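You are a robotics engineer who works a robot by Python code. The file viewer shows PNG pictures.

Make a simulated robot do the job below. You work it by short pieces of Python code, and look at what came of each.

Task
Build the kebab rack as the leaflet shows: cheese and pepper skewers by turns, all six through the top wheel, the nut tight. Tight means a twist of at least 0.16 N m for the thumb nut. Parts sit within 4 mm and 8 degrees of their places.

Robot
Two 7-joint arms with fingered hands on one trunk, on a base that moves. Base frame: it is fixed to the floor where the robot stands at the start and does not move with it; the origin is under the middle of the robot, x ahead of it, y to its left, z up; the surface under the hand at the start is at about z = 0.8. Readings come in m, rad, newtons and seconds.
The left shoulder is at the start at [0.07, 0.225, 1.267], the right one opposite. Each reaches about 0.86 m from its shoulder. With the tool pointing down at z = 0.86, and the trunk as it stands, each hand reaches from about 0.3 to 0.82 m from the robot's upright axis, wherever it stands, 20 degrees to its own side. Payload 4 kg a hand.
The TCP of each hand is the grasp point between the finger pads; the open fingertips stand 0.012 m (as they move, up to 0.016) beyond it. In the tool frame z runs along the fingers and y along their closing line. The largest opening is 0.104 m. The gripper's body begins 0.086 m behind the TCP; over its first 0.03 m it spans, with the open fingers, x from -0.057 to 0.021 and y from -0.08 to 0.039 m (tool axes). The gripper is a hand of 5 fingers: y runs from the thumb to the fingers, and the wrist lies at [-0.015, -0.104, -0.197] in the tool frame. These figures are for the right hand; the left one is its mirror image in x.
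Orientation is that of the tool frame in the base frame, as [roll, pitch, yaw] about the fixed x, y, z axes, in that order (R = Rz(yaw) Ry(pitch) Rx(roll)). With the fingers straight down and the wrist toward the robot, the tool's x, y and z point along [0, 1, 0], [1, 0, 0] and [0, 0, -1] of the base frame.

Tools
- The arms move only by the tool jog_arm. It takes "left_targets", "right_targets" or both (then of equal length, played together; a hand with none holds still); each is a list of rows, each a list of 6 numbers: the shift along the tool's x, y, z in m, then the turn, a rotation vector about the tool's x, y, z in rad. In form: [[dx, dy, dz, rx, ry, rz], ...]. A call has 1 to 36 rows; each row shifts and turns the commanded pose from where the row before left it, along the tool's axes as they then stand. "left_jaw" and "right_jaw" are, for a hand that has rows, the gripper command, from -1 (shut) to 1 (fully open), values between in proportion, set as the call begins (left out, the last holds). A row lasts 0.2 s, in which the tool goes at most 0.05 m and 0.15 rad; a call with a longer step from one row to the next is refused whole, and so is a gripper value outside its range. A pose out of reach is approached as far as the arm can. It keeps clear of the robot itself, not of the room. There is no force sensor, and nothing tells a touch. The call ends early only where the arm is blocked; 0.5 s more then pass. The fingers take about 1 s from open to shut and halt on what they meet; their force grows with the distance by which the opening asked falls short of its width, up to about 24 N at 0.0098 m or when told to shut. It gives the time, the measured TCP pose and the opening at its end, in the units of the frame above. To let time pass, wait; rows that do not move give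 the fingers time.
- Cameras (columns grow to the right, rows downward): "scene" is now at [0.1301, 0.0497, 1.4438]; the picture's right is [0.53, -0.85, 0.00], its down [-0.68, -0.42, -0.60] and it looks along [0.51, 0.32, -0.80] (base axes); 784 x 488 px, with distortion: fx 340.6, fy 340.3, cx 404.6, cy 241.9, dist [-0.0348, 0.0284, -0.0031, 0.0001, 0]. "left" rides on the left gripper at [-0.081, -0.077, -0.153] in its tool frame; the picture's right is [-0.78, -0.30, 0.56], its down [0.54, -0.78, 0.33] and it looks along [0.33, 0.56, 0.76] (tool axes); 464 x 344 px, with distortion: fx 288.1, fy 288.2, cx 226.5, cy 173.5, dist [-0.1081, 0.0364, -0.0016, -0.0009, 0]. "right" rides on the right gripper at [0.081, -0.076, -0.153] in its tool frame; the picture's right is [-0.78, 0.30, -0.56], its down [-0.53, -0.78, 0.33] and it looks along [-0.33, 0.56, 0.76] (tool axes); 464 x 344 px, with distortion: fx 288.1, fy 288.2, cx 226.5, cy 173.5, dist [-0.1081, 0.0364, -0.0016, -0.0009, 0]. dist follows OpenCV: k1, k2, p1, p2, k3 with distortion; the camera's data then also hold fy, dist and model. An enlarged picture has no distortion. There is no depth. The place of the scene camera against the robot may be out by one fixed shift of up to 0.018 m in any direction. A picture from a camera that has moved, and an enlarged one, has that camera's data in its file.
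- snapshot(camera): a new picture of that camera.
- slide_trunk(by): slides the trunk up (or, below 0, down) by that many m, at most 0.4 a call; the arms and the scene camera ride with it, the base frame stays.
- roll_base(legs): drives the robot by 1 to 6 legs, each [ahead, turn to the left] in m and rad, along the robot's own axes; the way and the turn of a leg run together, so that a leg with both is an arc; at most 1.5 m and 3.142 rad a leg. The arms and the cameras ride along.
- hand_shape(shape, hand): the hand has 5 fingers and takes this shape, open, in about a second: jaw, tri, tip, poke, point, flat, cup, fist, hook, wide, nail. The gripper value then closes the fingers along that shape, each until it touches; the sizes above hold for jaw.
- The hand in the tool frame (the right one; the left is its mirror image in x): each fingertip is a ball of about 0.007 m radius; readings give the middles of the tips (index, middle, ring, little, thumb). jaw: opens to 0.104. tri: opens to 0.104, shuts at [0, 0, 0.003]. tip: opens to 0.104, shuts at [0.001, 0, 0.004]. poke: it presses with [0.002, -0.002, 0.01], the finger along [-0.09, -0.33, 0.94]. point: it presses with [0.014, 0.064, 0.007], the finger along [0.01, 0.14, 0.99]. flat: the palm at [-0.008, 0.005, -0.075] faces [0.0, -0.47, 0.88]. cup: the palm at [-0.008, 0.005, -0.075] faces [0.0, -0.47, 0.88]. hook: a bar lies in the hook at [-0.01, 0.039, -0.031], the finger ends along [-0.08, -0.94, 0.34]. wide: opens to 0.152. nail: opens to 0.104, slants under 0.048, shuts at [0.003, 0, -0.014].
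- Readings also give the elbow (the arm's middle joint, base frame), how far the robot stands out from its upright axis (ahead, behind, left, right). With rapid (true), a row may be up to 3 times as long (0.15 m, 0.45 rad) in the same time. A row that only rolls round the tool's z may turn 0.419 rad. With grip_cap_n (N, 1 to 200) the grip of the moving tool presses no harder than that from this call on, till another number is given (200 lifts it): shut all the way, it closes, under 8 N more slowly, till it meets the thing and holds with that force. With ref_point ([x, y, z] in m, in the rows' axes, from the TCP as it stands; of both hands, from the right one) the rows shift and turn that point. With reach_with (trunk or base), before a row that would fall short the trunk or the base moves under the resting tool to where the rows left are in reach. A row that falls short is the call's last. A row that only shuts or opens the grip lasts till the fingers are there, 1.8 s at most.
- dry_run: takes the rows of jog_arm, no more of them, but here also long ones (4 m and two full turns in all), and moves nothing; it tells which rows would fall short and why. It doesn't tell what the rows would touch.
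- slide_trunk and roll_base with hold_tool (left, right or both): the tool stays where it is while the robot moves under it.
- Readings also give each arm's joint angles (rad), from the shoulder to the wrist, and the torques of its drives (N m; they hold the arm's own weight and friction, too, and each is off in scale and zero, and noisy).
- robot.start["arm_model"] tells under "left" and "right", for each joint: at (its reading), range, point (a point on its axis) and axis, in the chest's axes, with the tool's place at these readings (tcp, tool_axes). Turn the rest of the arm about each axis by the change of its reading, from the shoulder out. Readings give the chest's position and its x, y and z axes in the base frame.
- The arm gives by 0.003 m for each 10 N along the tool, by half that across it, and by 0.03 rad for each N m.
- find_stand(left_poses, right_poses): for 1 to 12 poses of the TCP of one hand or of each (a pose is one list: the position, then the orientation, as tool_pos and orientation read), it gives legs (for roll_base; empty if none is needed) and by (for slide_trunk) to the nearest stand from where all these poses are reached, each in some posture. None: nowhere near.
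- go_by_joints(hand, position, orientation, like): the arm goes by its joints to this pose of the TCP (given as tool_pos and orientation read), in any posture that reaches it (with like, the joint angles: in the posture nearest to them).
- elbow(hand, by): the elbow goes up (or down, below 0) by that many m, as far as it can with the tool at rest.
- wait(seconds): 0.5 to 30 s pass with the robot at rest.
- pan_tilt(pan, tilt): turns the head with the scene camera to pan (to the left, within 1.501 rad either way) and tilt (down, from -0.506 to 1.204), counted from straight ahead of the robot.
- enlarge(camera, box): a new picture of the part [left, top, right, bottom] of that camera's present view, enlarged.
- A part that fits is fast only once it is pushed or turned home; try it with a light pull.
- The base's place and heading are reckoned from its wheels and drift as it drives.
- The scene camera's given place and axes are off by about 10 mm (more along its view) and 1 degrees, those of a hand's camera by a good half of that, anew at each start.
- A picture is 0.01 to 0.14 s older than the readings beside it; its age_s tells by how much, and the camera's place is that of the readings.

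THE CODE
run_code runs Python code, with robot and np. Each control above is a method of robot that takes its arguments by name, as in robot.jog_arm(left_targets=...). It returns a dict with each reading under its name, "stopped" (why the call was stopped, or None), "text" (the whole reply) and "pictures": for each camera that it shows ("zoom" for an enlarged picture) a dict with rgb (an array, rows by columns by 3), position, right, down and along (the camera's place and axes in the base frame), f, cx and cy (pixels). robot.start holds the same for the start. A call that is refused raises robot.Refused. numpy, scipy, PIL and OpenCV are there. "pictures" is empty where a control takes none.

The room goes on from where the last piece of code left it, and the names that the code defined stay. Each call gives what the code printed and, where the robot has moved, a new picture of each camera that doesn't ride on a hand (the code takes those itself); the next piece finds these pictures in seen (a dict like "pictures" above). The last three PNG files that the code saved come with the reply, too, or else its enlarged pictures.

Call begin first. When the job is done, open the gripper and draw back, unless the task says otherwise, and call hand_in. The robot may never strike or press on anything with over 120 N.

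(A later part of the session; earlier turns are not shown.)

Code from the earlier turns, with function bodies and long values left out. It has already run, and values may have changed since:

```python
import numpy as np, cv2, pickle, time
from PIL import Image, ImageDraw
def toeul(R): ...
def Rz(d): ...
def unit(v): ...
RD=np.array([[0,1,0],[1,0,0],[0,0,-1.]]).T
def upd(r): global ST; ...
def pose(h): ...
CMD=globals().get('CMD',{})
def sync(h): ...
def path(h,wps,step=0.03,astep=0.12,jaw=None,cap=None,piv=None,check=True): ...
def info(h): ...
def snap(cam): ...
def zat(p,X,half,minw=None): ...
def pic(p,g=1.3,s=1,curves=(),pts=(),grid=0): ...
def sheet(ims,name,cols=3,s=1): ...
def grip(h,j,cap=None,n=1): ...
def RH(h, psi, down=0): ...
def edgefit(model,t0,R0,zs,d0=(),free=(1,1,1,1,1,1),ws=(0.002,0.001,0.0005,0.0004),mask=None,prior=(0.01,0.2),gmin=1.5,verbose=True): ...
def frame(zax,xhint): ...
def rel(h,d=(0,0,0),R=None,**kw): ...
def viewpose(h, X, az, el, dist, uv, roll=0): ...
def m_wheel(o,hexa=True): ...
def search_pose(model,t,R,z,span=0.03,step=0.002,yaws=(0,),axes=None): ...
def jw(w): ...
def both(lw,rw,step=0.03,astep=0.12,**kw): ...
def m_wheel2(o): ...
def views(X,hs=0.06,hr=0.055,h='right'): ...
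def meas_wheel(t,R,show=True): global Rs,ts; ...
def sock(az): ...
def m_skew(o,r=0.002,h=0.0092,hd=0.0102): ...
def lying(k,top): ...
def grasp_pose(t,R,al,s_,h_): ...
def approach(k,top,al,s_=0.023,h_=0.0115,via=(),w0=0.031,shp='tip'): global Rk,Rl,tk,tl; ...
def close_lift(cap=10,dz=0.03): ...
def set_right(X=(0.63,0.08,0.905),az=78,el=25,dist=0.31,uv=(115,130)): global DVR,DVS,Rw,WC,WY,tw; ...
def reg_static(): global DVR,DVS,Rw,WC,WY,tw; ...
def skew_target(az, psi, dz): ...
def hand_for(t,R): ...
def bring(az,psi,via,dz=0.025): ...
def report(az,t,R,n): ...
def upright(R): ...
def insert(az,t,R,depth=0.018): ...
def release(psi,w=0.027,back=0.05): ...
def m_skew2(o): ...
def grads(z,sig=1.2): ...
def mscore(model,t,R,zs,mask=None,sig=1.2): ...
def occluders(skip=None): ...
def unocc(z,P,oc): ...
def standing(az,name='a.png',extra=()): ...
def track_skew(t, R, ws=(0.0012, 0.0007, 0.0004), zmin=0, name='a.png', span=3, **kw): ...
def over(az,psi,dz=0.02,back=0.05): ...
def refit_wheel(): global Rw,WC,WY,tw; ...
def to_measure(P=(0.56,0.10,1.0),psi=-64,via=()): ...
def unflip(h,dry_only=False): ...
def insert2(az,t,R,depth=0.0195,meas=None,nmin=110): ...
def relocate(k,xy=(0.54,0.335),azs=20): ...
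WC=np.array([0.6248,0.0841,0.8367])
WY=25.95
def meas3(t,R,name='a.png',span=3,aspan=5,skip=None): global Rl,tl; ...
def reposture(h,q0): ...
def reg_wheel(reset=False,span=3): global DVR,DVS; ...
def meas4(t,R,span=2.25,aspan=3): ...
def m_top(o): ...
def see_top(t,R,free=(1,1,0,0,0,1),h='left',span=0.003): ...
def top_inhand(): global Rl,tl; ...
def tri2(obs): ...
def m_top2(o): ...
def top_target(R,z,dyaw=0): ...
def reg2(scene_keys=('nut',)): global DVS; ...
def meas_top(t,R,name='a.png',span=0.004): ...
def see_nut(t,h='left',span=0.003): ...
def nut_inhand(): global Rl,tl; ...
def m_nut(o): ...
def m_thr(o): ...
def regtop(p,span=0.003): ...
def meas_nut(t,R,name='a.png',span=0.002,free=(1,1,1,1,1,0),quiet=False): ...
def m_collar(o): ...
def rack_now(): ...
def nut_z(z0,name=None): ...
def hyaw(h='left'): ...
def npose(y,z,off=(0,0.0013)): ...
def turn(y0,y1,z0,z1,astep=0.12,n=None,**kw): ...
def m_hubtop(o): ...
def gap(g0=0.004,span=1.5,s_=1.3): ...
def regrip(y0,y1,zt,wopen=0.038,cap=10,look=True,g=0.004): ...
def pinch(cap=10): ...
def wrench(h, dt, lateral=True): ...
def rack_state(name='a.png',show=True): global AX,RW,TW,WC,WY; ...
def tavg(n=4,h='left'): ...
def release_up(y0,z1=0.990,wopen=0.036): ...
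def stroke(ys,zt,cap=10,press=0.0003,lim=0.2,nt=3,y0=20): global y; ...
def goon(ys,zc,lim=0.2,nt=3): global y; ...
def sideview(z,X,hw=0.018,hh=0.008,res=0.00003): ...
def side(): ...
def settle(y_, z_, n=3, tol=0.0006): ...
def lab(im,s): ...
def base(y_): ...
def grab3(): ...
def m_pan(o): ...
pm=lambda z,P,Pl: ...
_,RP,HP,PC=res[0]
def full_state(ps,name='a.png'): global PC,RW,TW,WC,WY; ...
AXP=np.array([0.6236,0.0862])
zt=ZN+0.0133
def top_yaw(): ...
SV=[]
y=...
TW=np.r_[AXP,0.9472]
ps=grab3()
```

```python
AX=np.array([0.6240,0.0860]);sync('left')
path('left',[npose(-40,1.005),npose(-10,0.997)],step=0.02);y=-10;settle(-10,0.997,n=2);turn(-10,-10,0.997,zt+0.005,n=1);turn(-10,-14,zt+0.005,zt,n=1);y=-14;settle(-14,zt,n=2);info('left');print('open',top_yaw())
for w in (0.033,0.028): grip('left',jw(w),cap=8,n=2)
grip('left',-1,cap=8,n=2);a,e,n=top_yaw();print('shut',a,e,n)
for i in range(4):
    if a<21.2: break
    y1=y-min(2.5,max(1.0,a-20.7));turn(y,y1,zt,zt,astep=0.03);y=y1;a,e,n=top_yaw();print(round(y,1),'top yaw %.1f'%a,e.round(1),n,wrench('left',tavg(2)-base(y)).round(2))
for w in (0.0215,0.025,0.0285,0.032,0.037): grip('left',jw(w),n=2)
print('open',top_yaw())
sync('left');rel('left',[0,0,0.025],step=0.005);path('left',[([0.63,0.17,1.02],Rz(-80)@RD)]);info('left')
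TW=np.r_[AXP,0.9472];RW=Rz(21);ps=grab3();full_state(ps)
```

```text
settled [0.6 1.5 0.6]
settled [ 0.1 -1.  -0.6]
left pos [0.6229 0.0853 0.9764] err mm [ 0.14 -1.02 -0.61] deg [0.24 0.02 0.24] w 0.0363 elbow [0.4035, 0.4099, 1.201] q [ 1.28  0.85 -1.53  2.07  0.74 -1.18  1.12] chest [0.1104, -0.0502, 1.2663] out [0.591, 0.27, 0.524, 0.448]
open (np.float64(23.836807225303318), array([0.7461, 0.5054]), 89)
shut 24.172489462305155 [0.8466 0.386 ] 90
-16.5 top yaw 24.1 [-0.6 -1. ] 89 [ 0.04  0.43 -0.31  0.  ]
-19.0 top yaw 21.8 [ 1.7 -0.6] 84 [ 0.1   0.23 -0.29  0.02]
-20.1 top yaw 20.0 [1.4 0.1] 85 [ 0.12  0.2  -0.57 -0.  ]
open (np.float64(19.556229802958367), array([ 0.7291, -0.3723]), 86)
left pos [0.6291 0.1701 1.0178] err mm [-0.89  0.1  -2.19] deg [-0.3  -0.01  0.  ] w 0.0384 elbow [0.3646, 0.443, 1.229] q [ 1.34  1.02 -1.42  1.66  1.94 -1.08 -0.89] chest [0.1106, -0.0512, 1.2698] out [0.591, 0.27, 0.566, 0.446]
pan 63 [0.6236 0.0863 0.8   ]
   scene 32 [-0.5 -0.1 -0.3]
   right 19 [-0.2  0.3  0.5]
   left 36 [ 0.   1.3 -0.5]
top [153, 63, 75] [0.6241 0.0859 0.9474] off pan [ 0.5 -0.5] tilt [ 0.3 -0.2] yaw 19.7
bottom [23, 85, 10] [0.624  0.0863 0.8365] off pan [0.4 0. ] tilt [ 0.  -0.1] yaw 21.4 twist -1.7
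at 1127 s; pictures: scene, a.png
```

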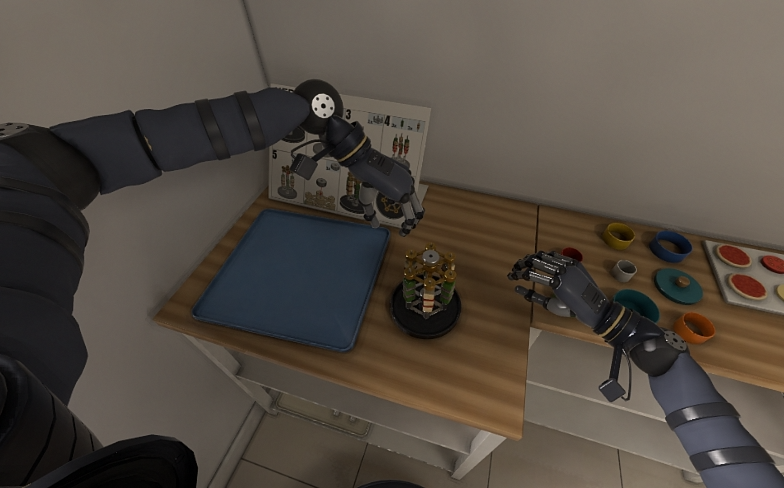

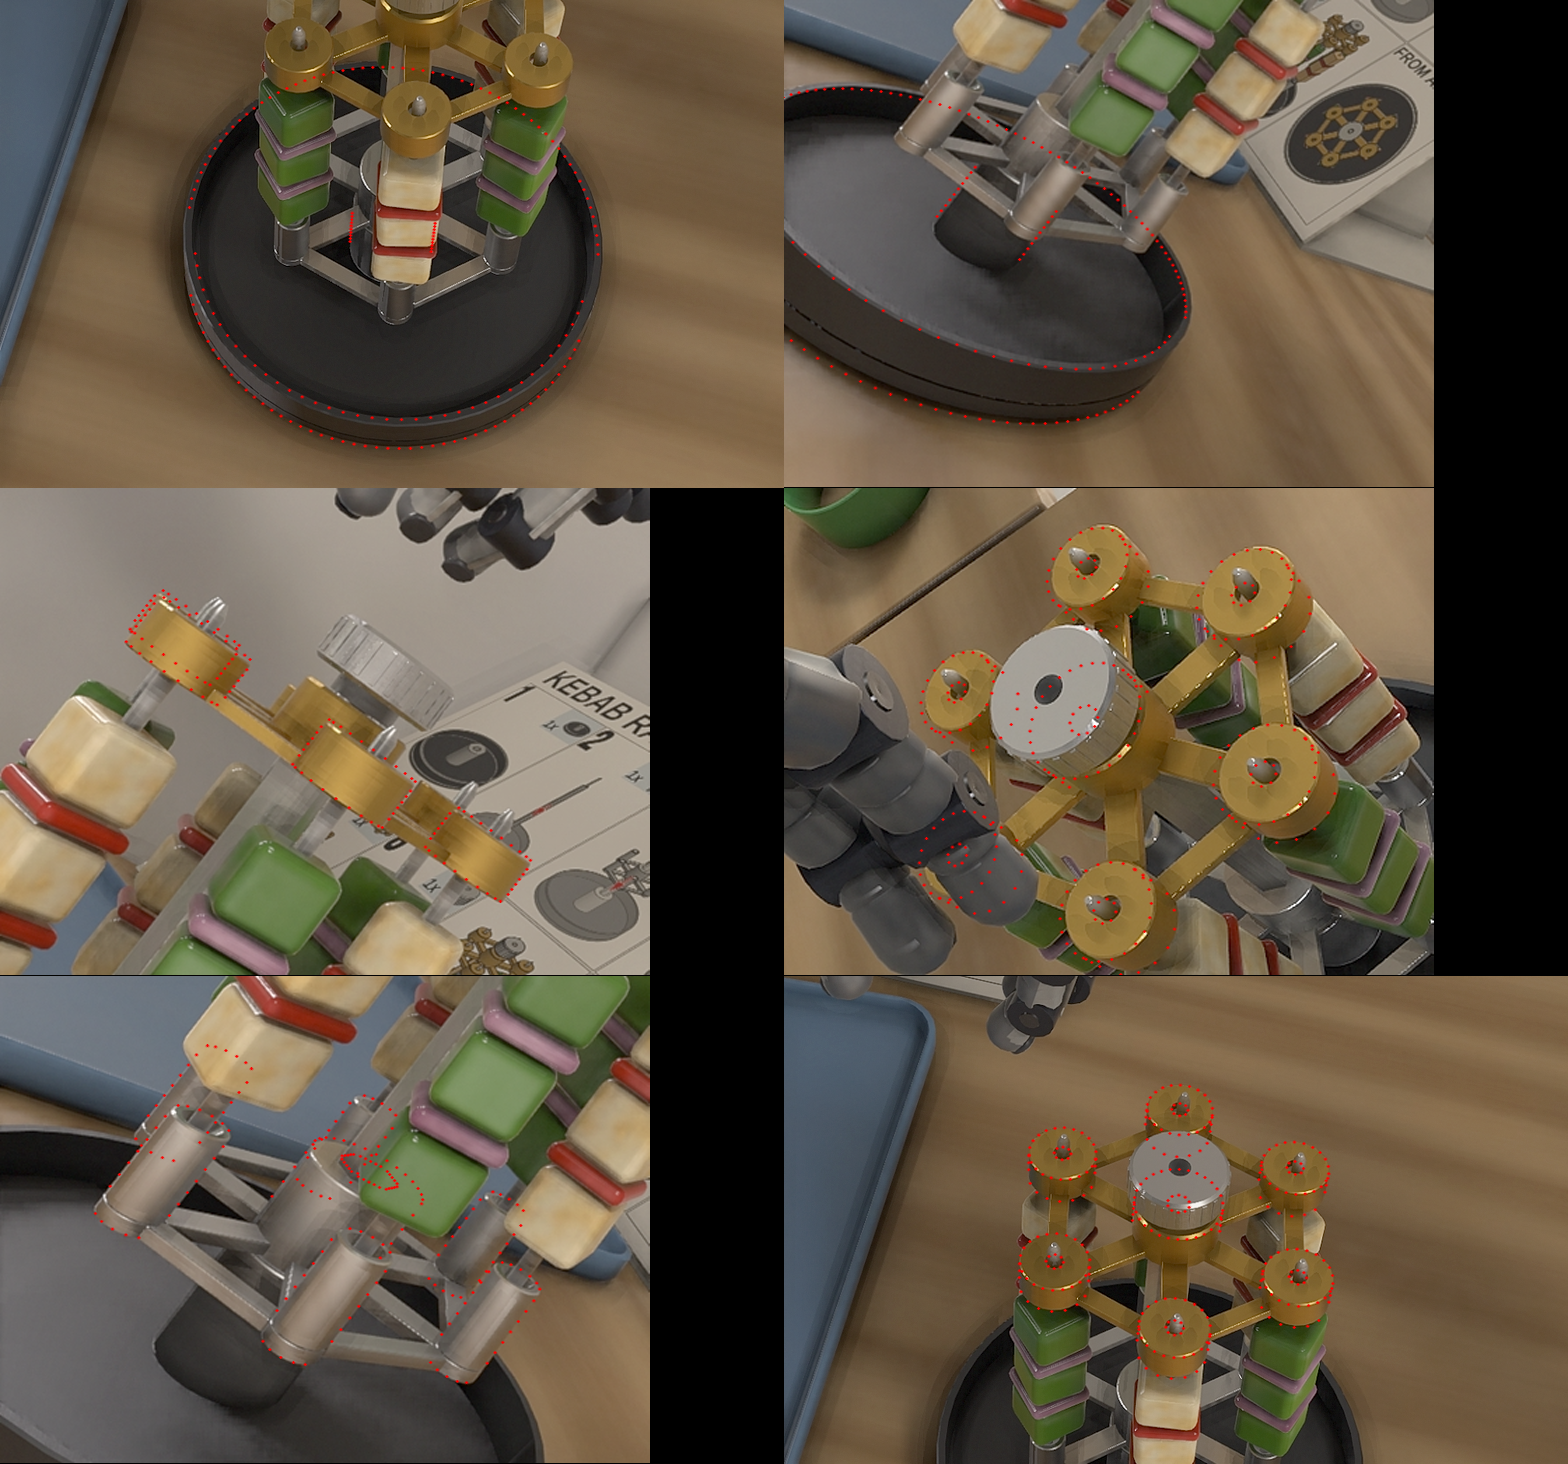

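```python
sync('left');path('left',[([0.66,0.24,0.98],RH('left',-100,55))]);info('left')
ps=grab3();ims=[]
print(sock(WY),WC)
for k in range(6):
    az=WY+60*k;b0=sock(az)-[0,0,0.021];hole=TW+Rz(19.7+60*k)@np.array([0.042,0,0.010]);ax=unit(hole-b0);t0=b0+ax*0.063
    oc=[(sock(WY+60*j)[:2],0.0135,0.868,0.94) for j in range(6) if j!=k]+[(TW[:2],0.053,0.947,0.96),(PC[:2],0.008,0.86,0.95)]
    m=lambda z,P,Pl:unocc(z,P,oc)&(P[:,2]>0.863)&(P[:,2]<0.946)
    zs=[z for z in (zat(p,t0,0.045) for p in ps) if z is not None]
    sc=[(mscore(m_skew2,t0+[0,0,dz],frame(ax,Rz(az+a)[:,0]),zs,m),a,dz) for a in np.arange(-44,45,2) for dz in np.arange(-2,4.1,1)*0.001];b=max(sc)
    t_,R_,_=edgefit(m_skew2,t0+[0,0,b[2]],frame(ax,Rz(az+b[1])[:,0]),zs,ws=(0.001,0.0006,0.0004),mask=m,verbose=False,prior=(0.002,0.02))
    print('az %.0f'%az,FITN,'roll',b[1],'%.1f'%((np.degrees(np.arctan2(R_[1,0],R_[0,0]))-az+45)%90-45),'centre off',((t_-sock(az)-[0,0,0.042])*1000).round(1))
C=[PC[0],PC[1],0.89];s=ps[0]
z=robot.enlarge(camera='scene',box=[330,160,420,225])['pictures']['zoom']
sheet([pic(zat(ps[0],C,0.10)),z['rgb'],pic(zat(ps[1],C,0.10),s=1.6),pic(zat(ps[2],C,0.10),s=1.6)],'a.png',2)
```

```text
left pos [0.6601 0.2396 0.981 ] err mm [ 0.06 -0.43  1.04] deg [-0.11  0.16  0.14] w 0.0384 elbow [0.2968, 0.4805, 1.2223] q [ 1.18  1.24 -1.5   1.62  2.05 -0.56  0.03] chest [0.1095, -0.0508, 1.2715] out [0.617, 0.27, 0.594, 0.446]
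[0.6631 0.1017 0.8605] [0.624  0.0863 0.8365]
az 21 19 roll 8 1.2 centre off [ 0.9 -1.   1.7]
az 81 44 roll -2 -3.8 centre off [ 0.7 -1.   2.8]
az 141 74 roll 0 -1.9 centre off [0.3 0.1 1. ]
az 201 72 roll 6 2.1 centre off [-0.6  0.3  0.3]
az 261 71 roll 0 -0.4 centre off [-0.4 -0.2  0.3]
az 321 43 roll 0 -0.8 centre off [ 1.5  3.2 -0.8]
at 1130 s; pictures: scene, a.png
```

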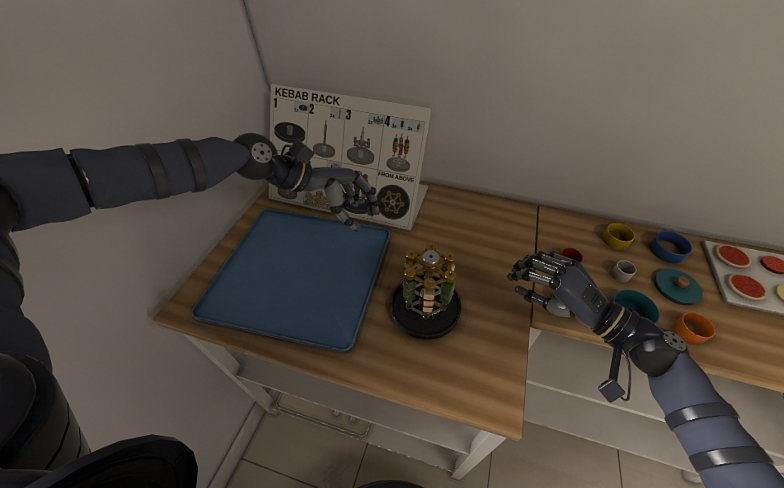

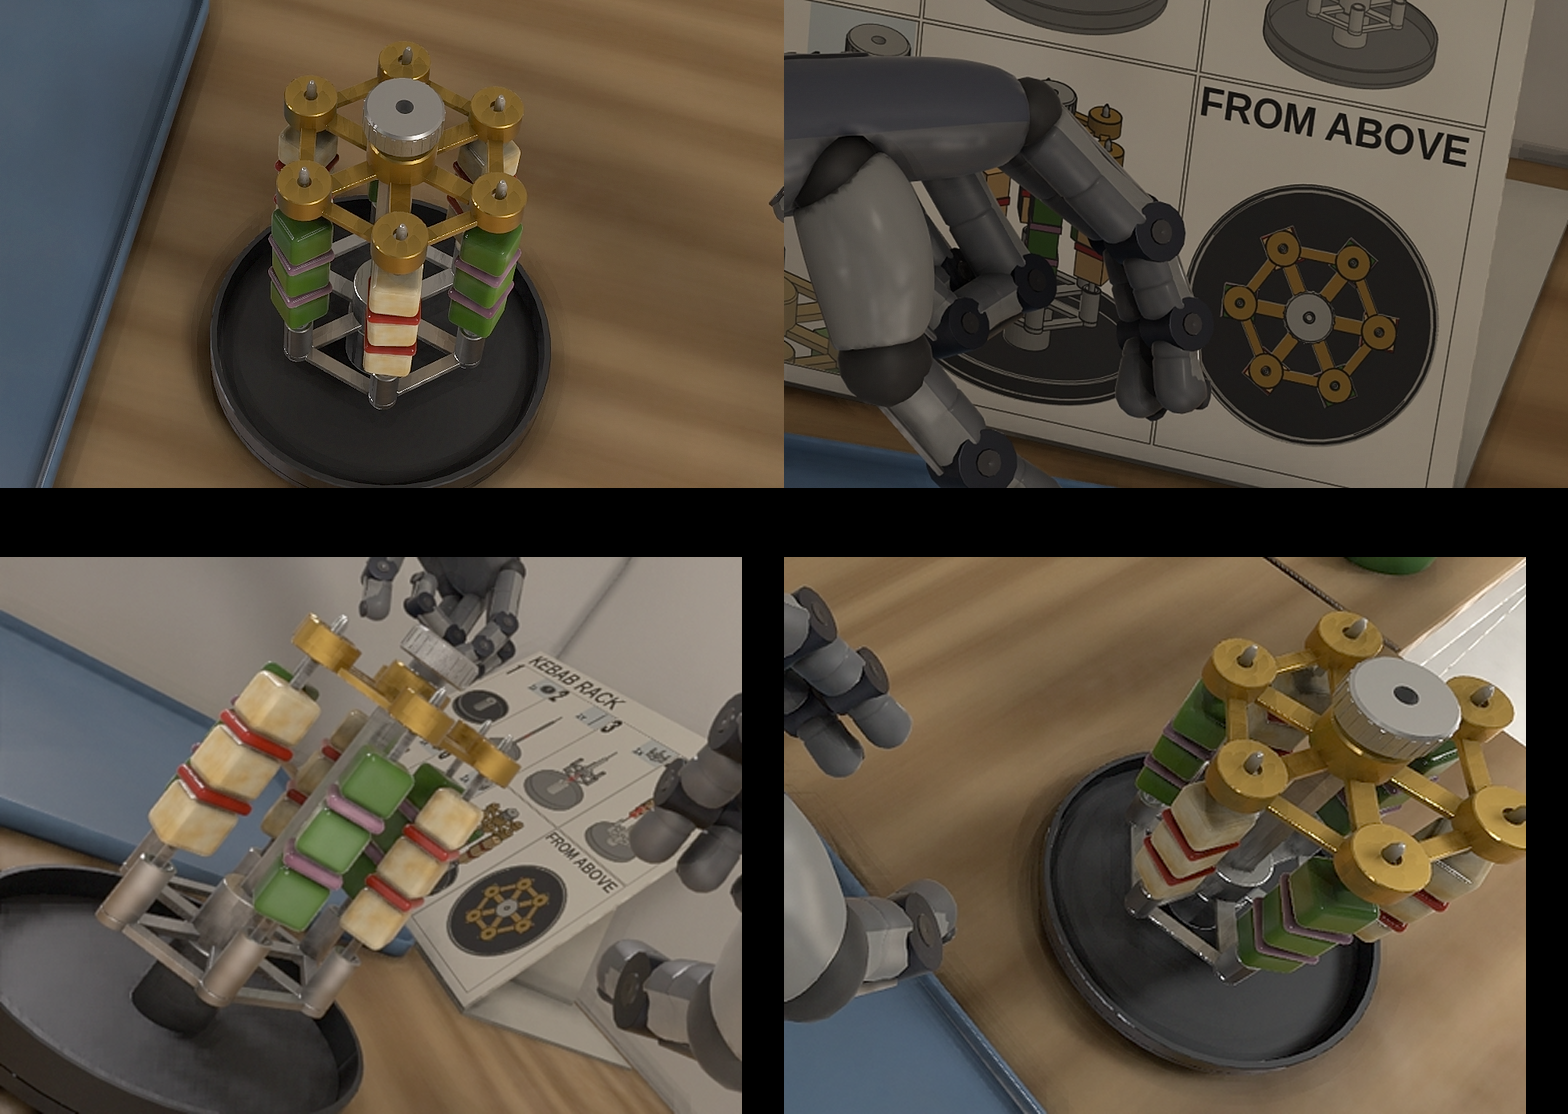

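```python
r_=snap('right');X=np.array([TW[0],TW[1],0.962]);z=zat(r_,X,0.045);im0=sideview(z,X,hw=0.058,hh=0.022,res=0.0001)
sync('left');sync('right')
path('left',[([0.57,0.33,0.97],RH('left',-60,60))]);info('left')
p,R_=CMD['right'];path('right',[(p+[-0.02,-0.05,0.05],None),(viewpose('right',(0.60,0.02,0.95),60,25,0.36,(130,150)))]);info('right')
grip('left',1,cap=200,n=4);grip('right',1,cap=200,n=4);upd(robot.wait(seconds=3))
ps=grab3();C=[PC[0],PC[1],0.89];print(ST['left_width'],ST['right_width'])
zs_=zat(ps[0],TW+[0,0,0.008],0.052);t_,R2,_=edgefit(m_top2,TW,RW,[zs_],free=(1,1,0,0,0,1),ws=(0.001,0.0006,0.0004),verbose=False,mask=lambda z,P,Pl:np.hypot(Pl[:,0],Pl[:,1])>0.02);print(FITN,t_,np.degrees(toeul(R2)))
z=robot.enlarge(camera='scene',box=[300,160,420,235])['pictures']['zoom']
Image.fromarray(im0).save('b.png');sheet([pic(zat(ps[0],C,0.11)),z['rgb']],'a.png',2)
```

```text
left pos [0.5718 0.3304 0.9715] err mm [1.76 0.4  1.5 ] deg [ 0.21 -0.18 -0.3 ] w 0.0384 elbow [0.1754, 0.5067, 1.2685] q [ 1.15  1.64 -1.64  2.14  0.57 -0.52  1.78] chest [0.1106, -0.0516, 1.2675] out [0.591, 0.27, 0.621, 0.448]
right pos [ 0.5788 -0.1678  1.0261] err mm [-1.77 -0.96  0.87] deg [-0.29  0.04 -0.09] w 0.0209 elbow [0.284, -0.5734, 1.1665] q [ 0.71  1.16 -1.04  2.09  1.91 -0.31 -0.83] chest [0.1096, -0.0503, 1.2687] out [0.522, 0.27, 0.621, 0.596]
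0.0969 0.0978
113 [0.6235 0.0857 0.9474] [ 0.2683  0.1997 19.6906]
at 1149 s; pictures: scene, b.png, a.png
```

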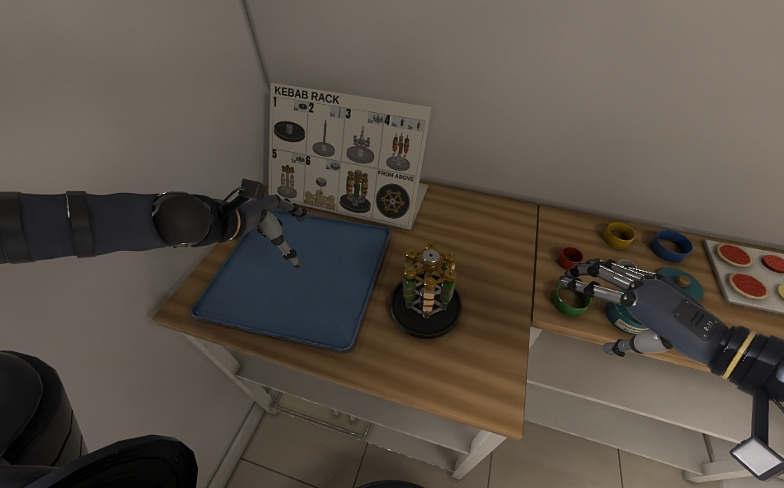

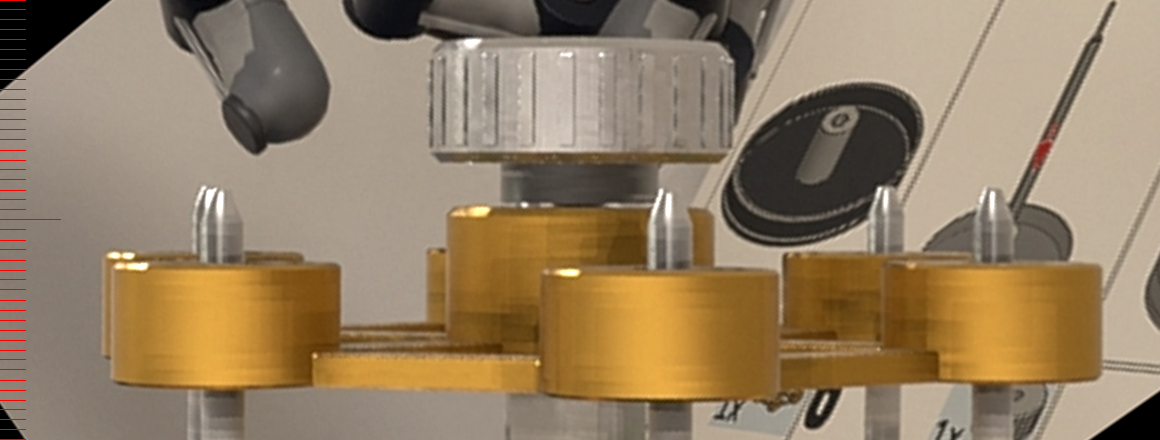

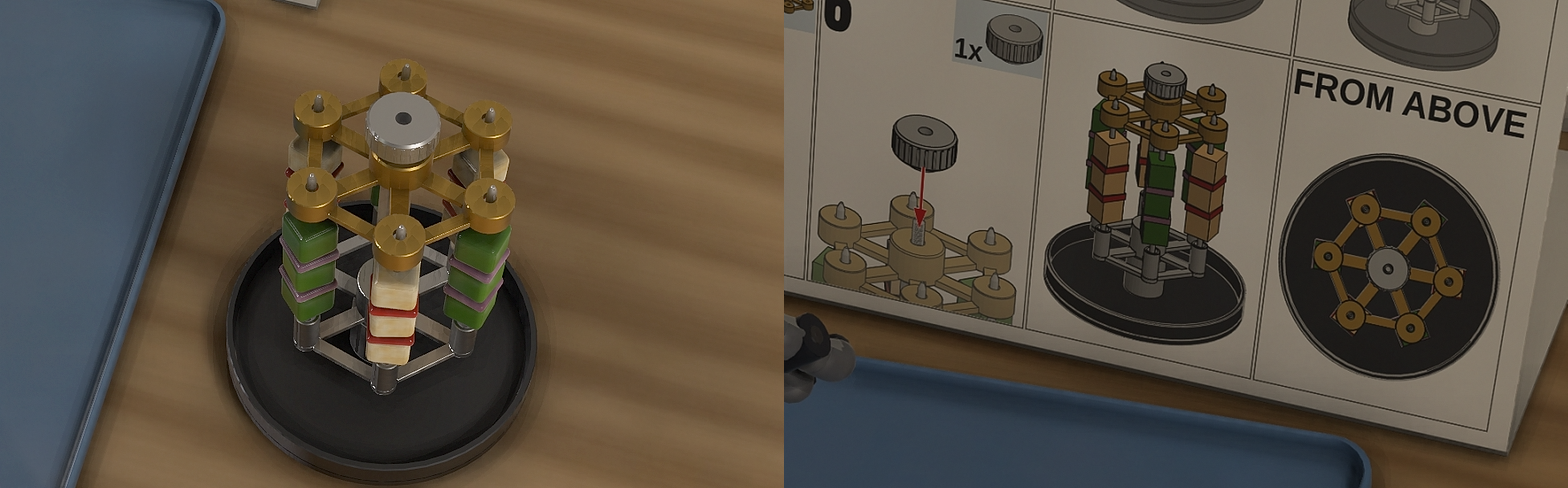

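Request:
hand_in()

```text
Handed in.
```

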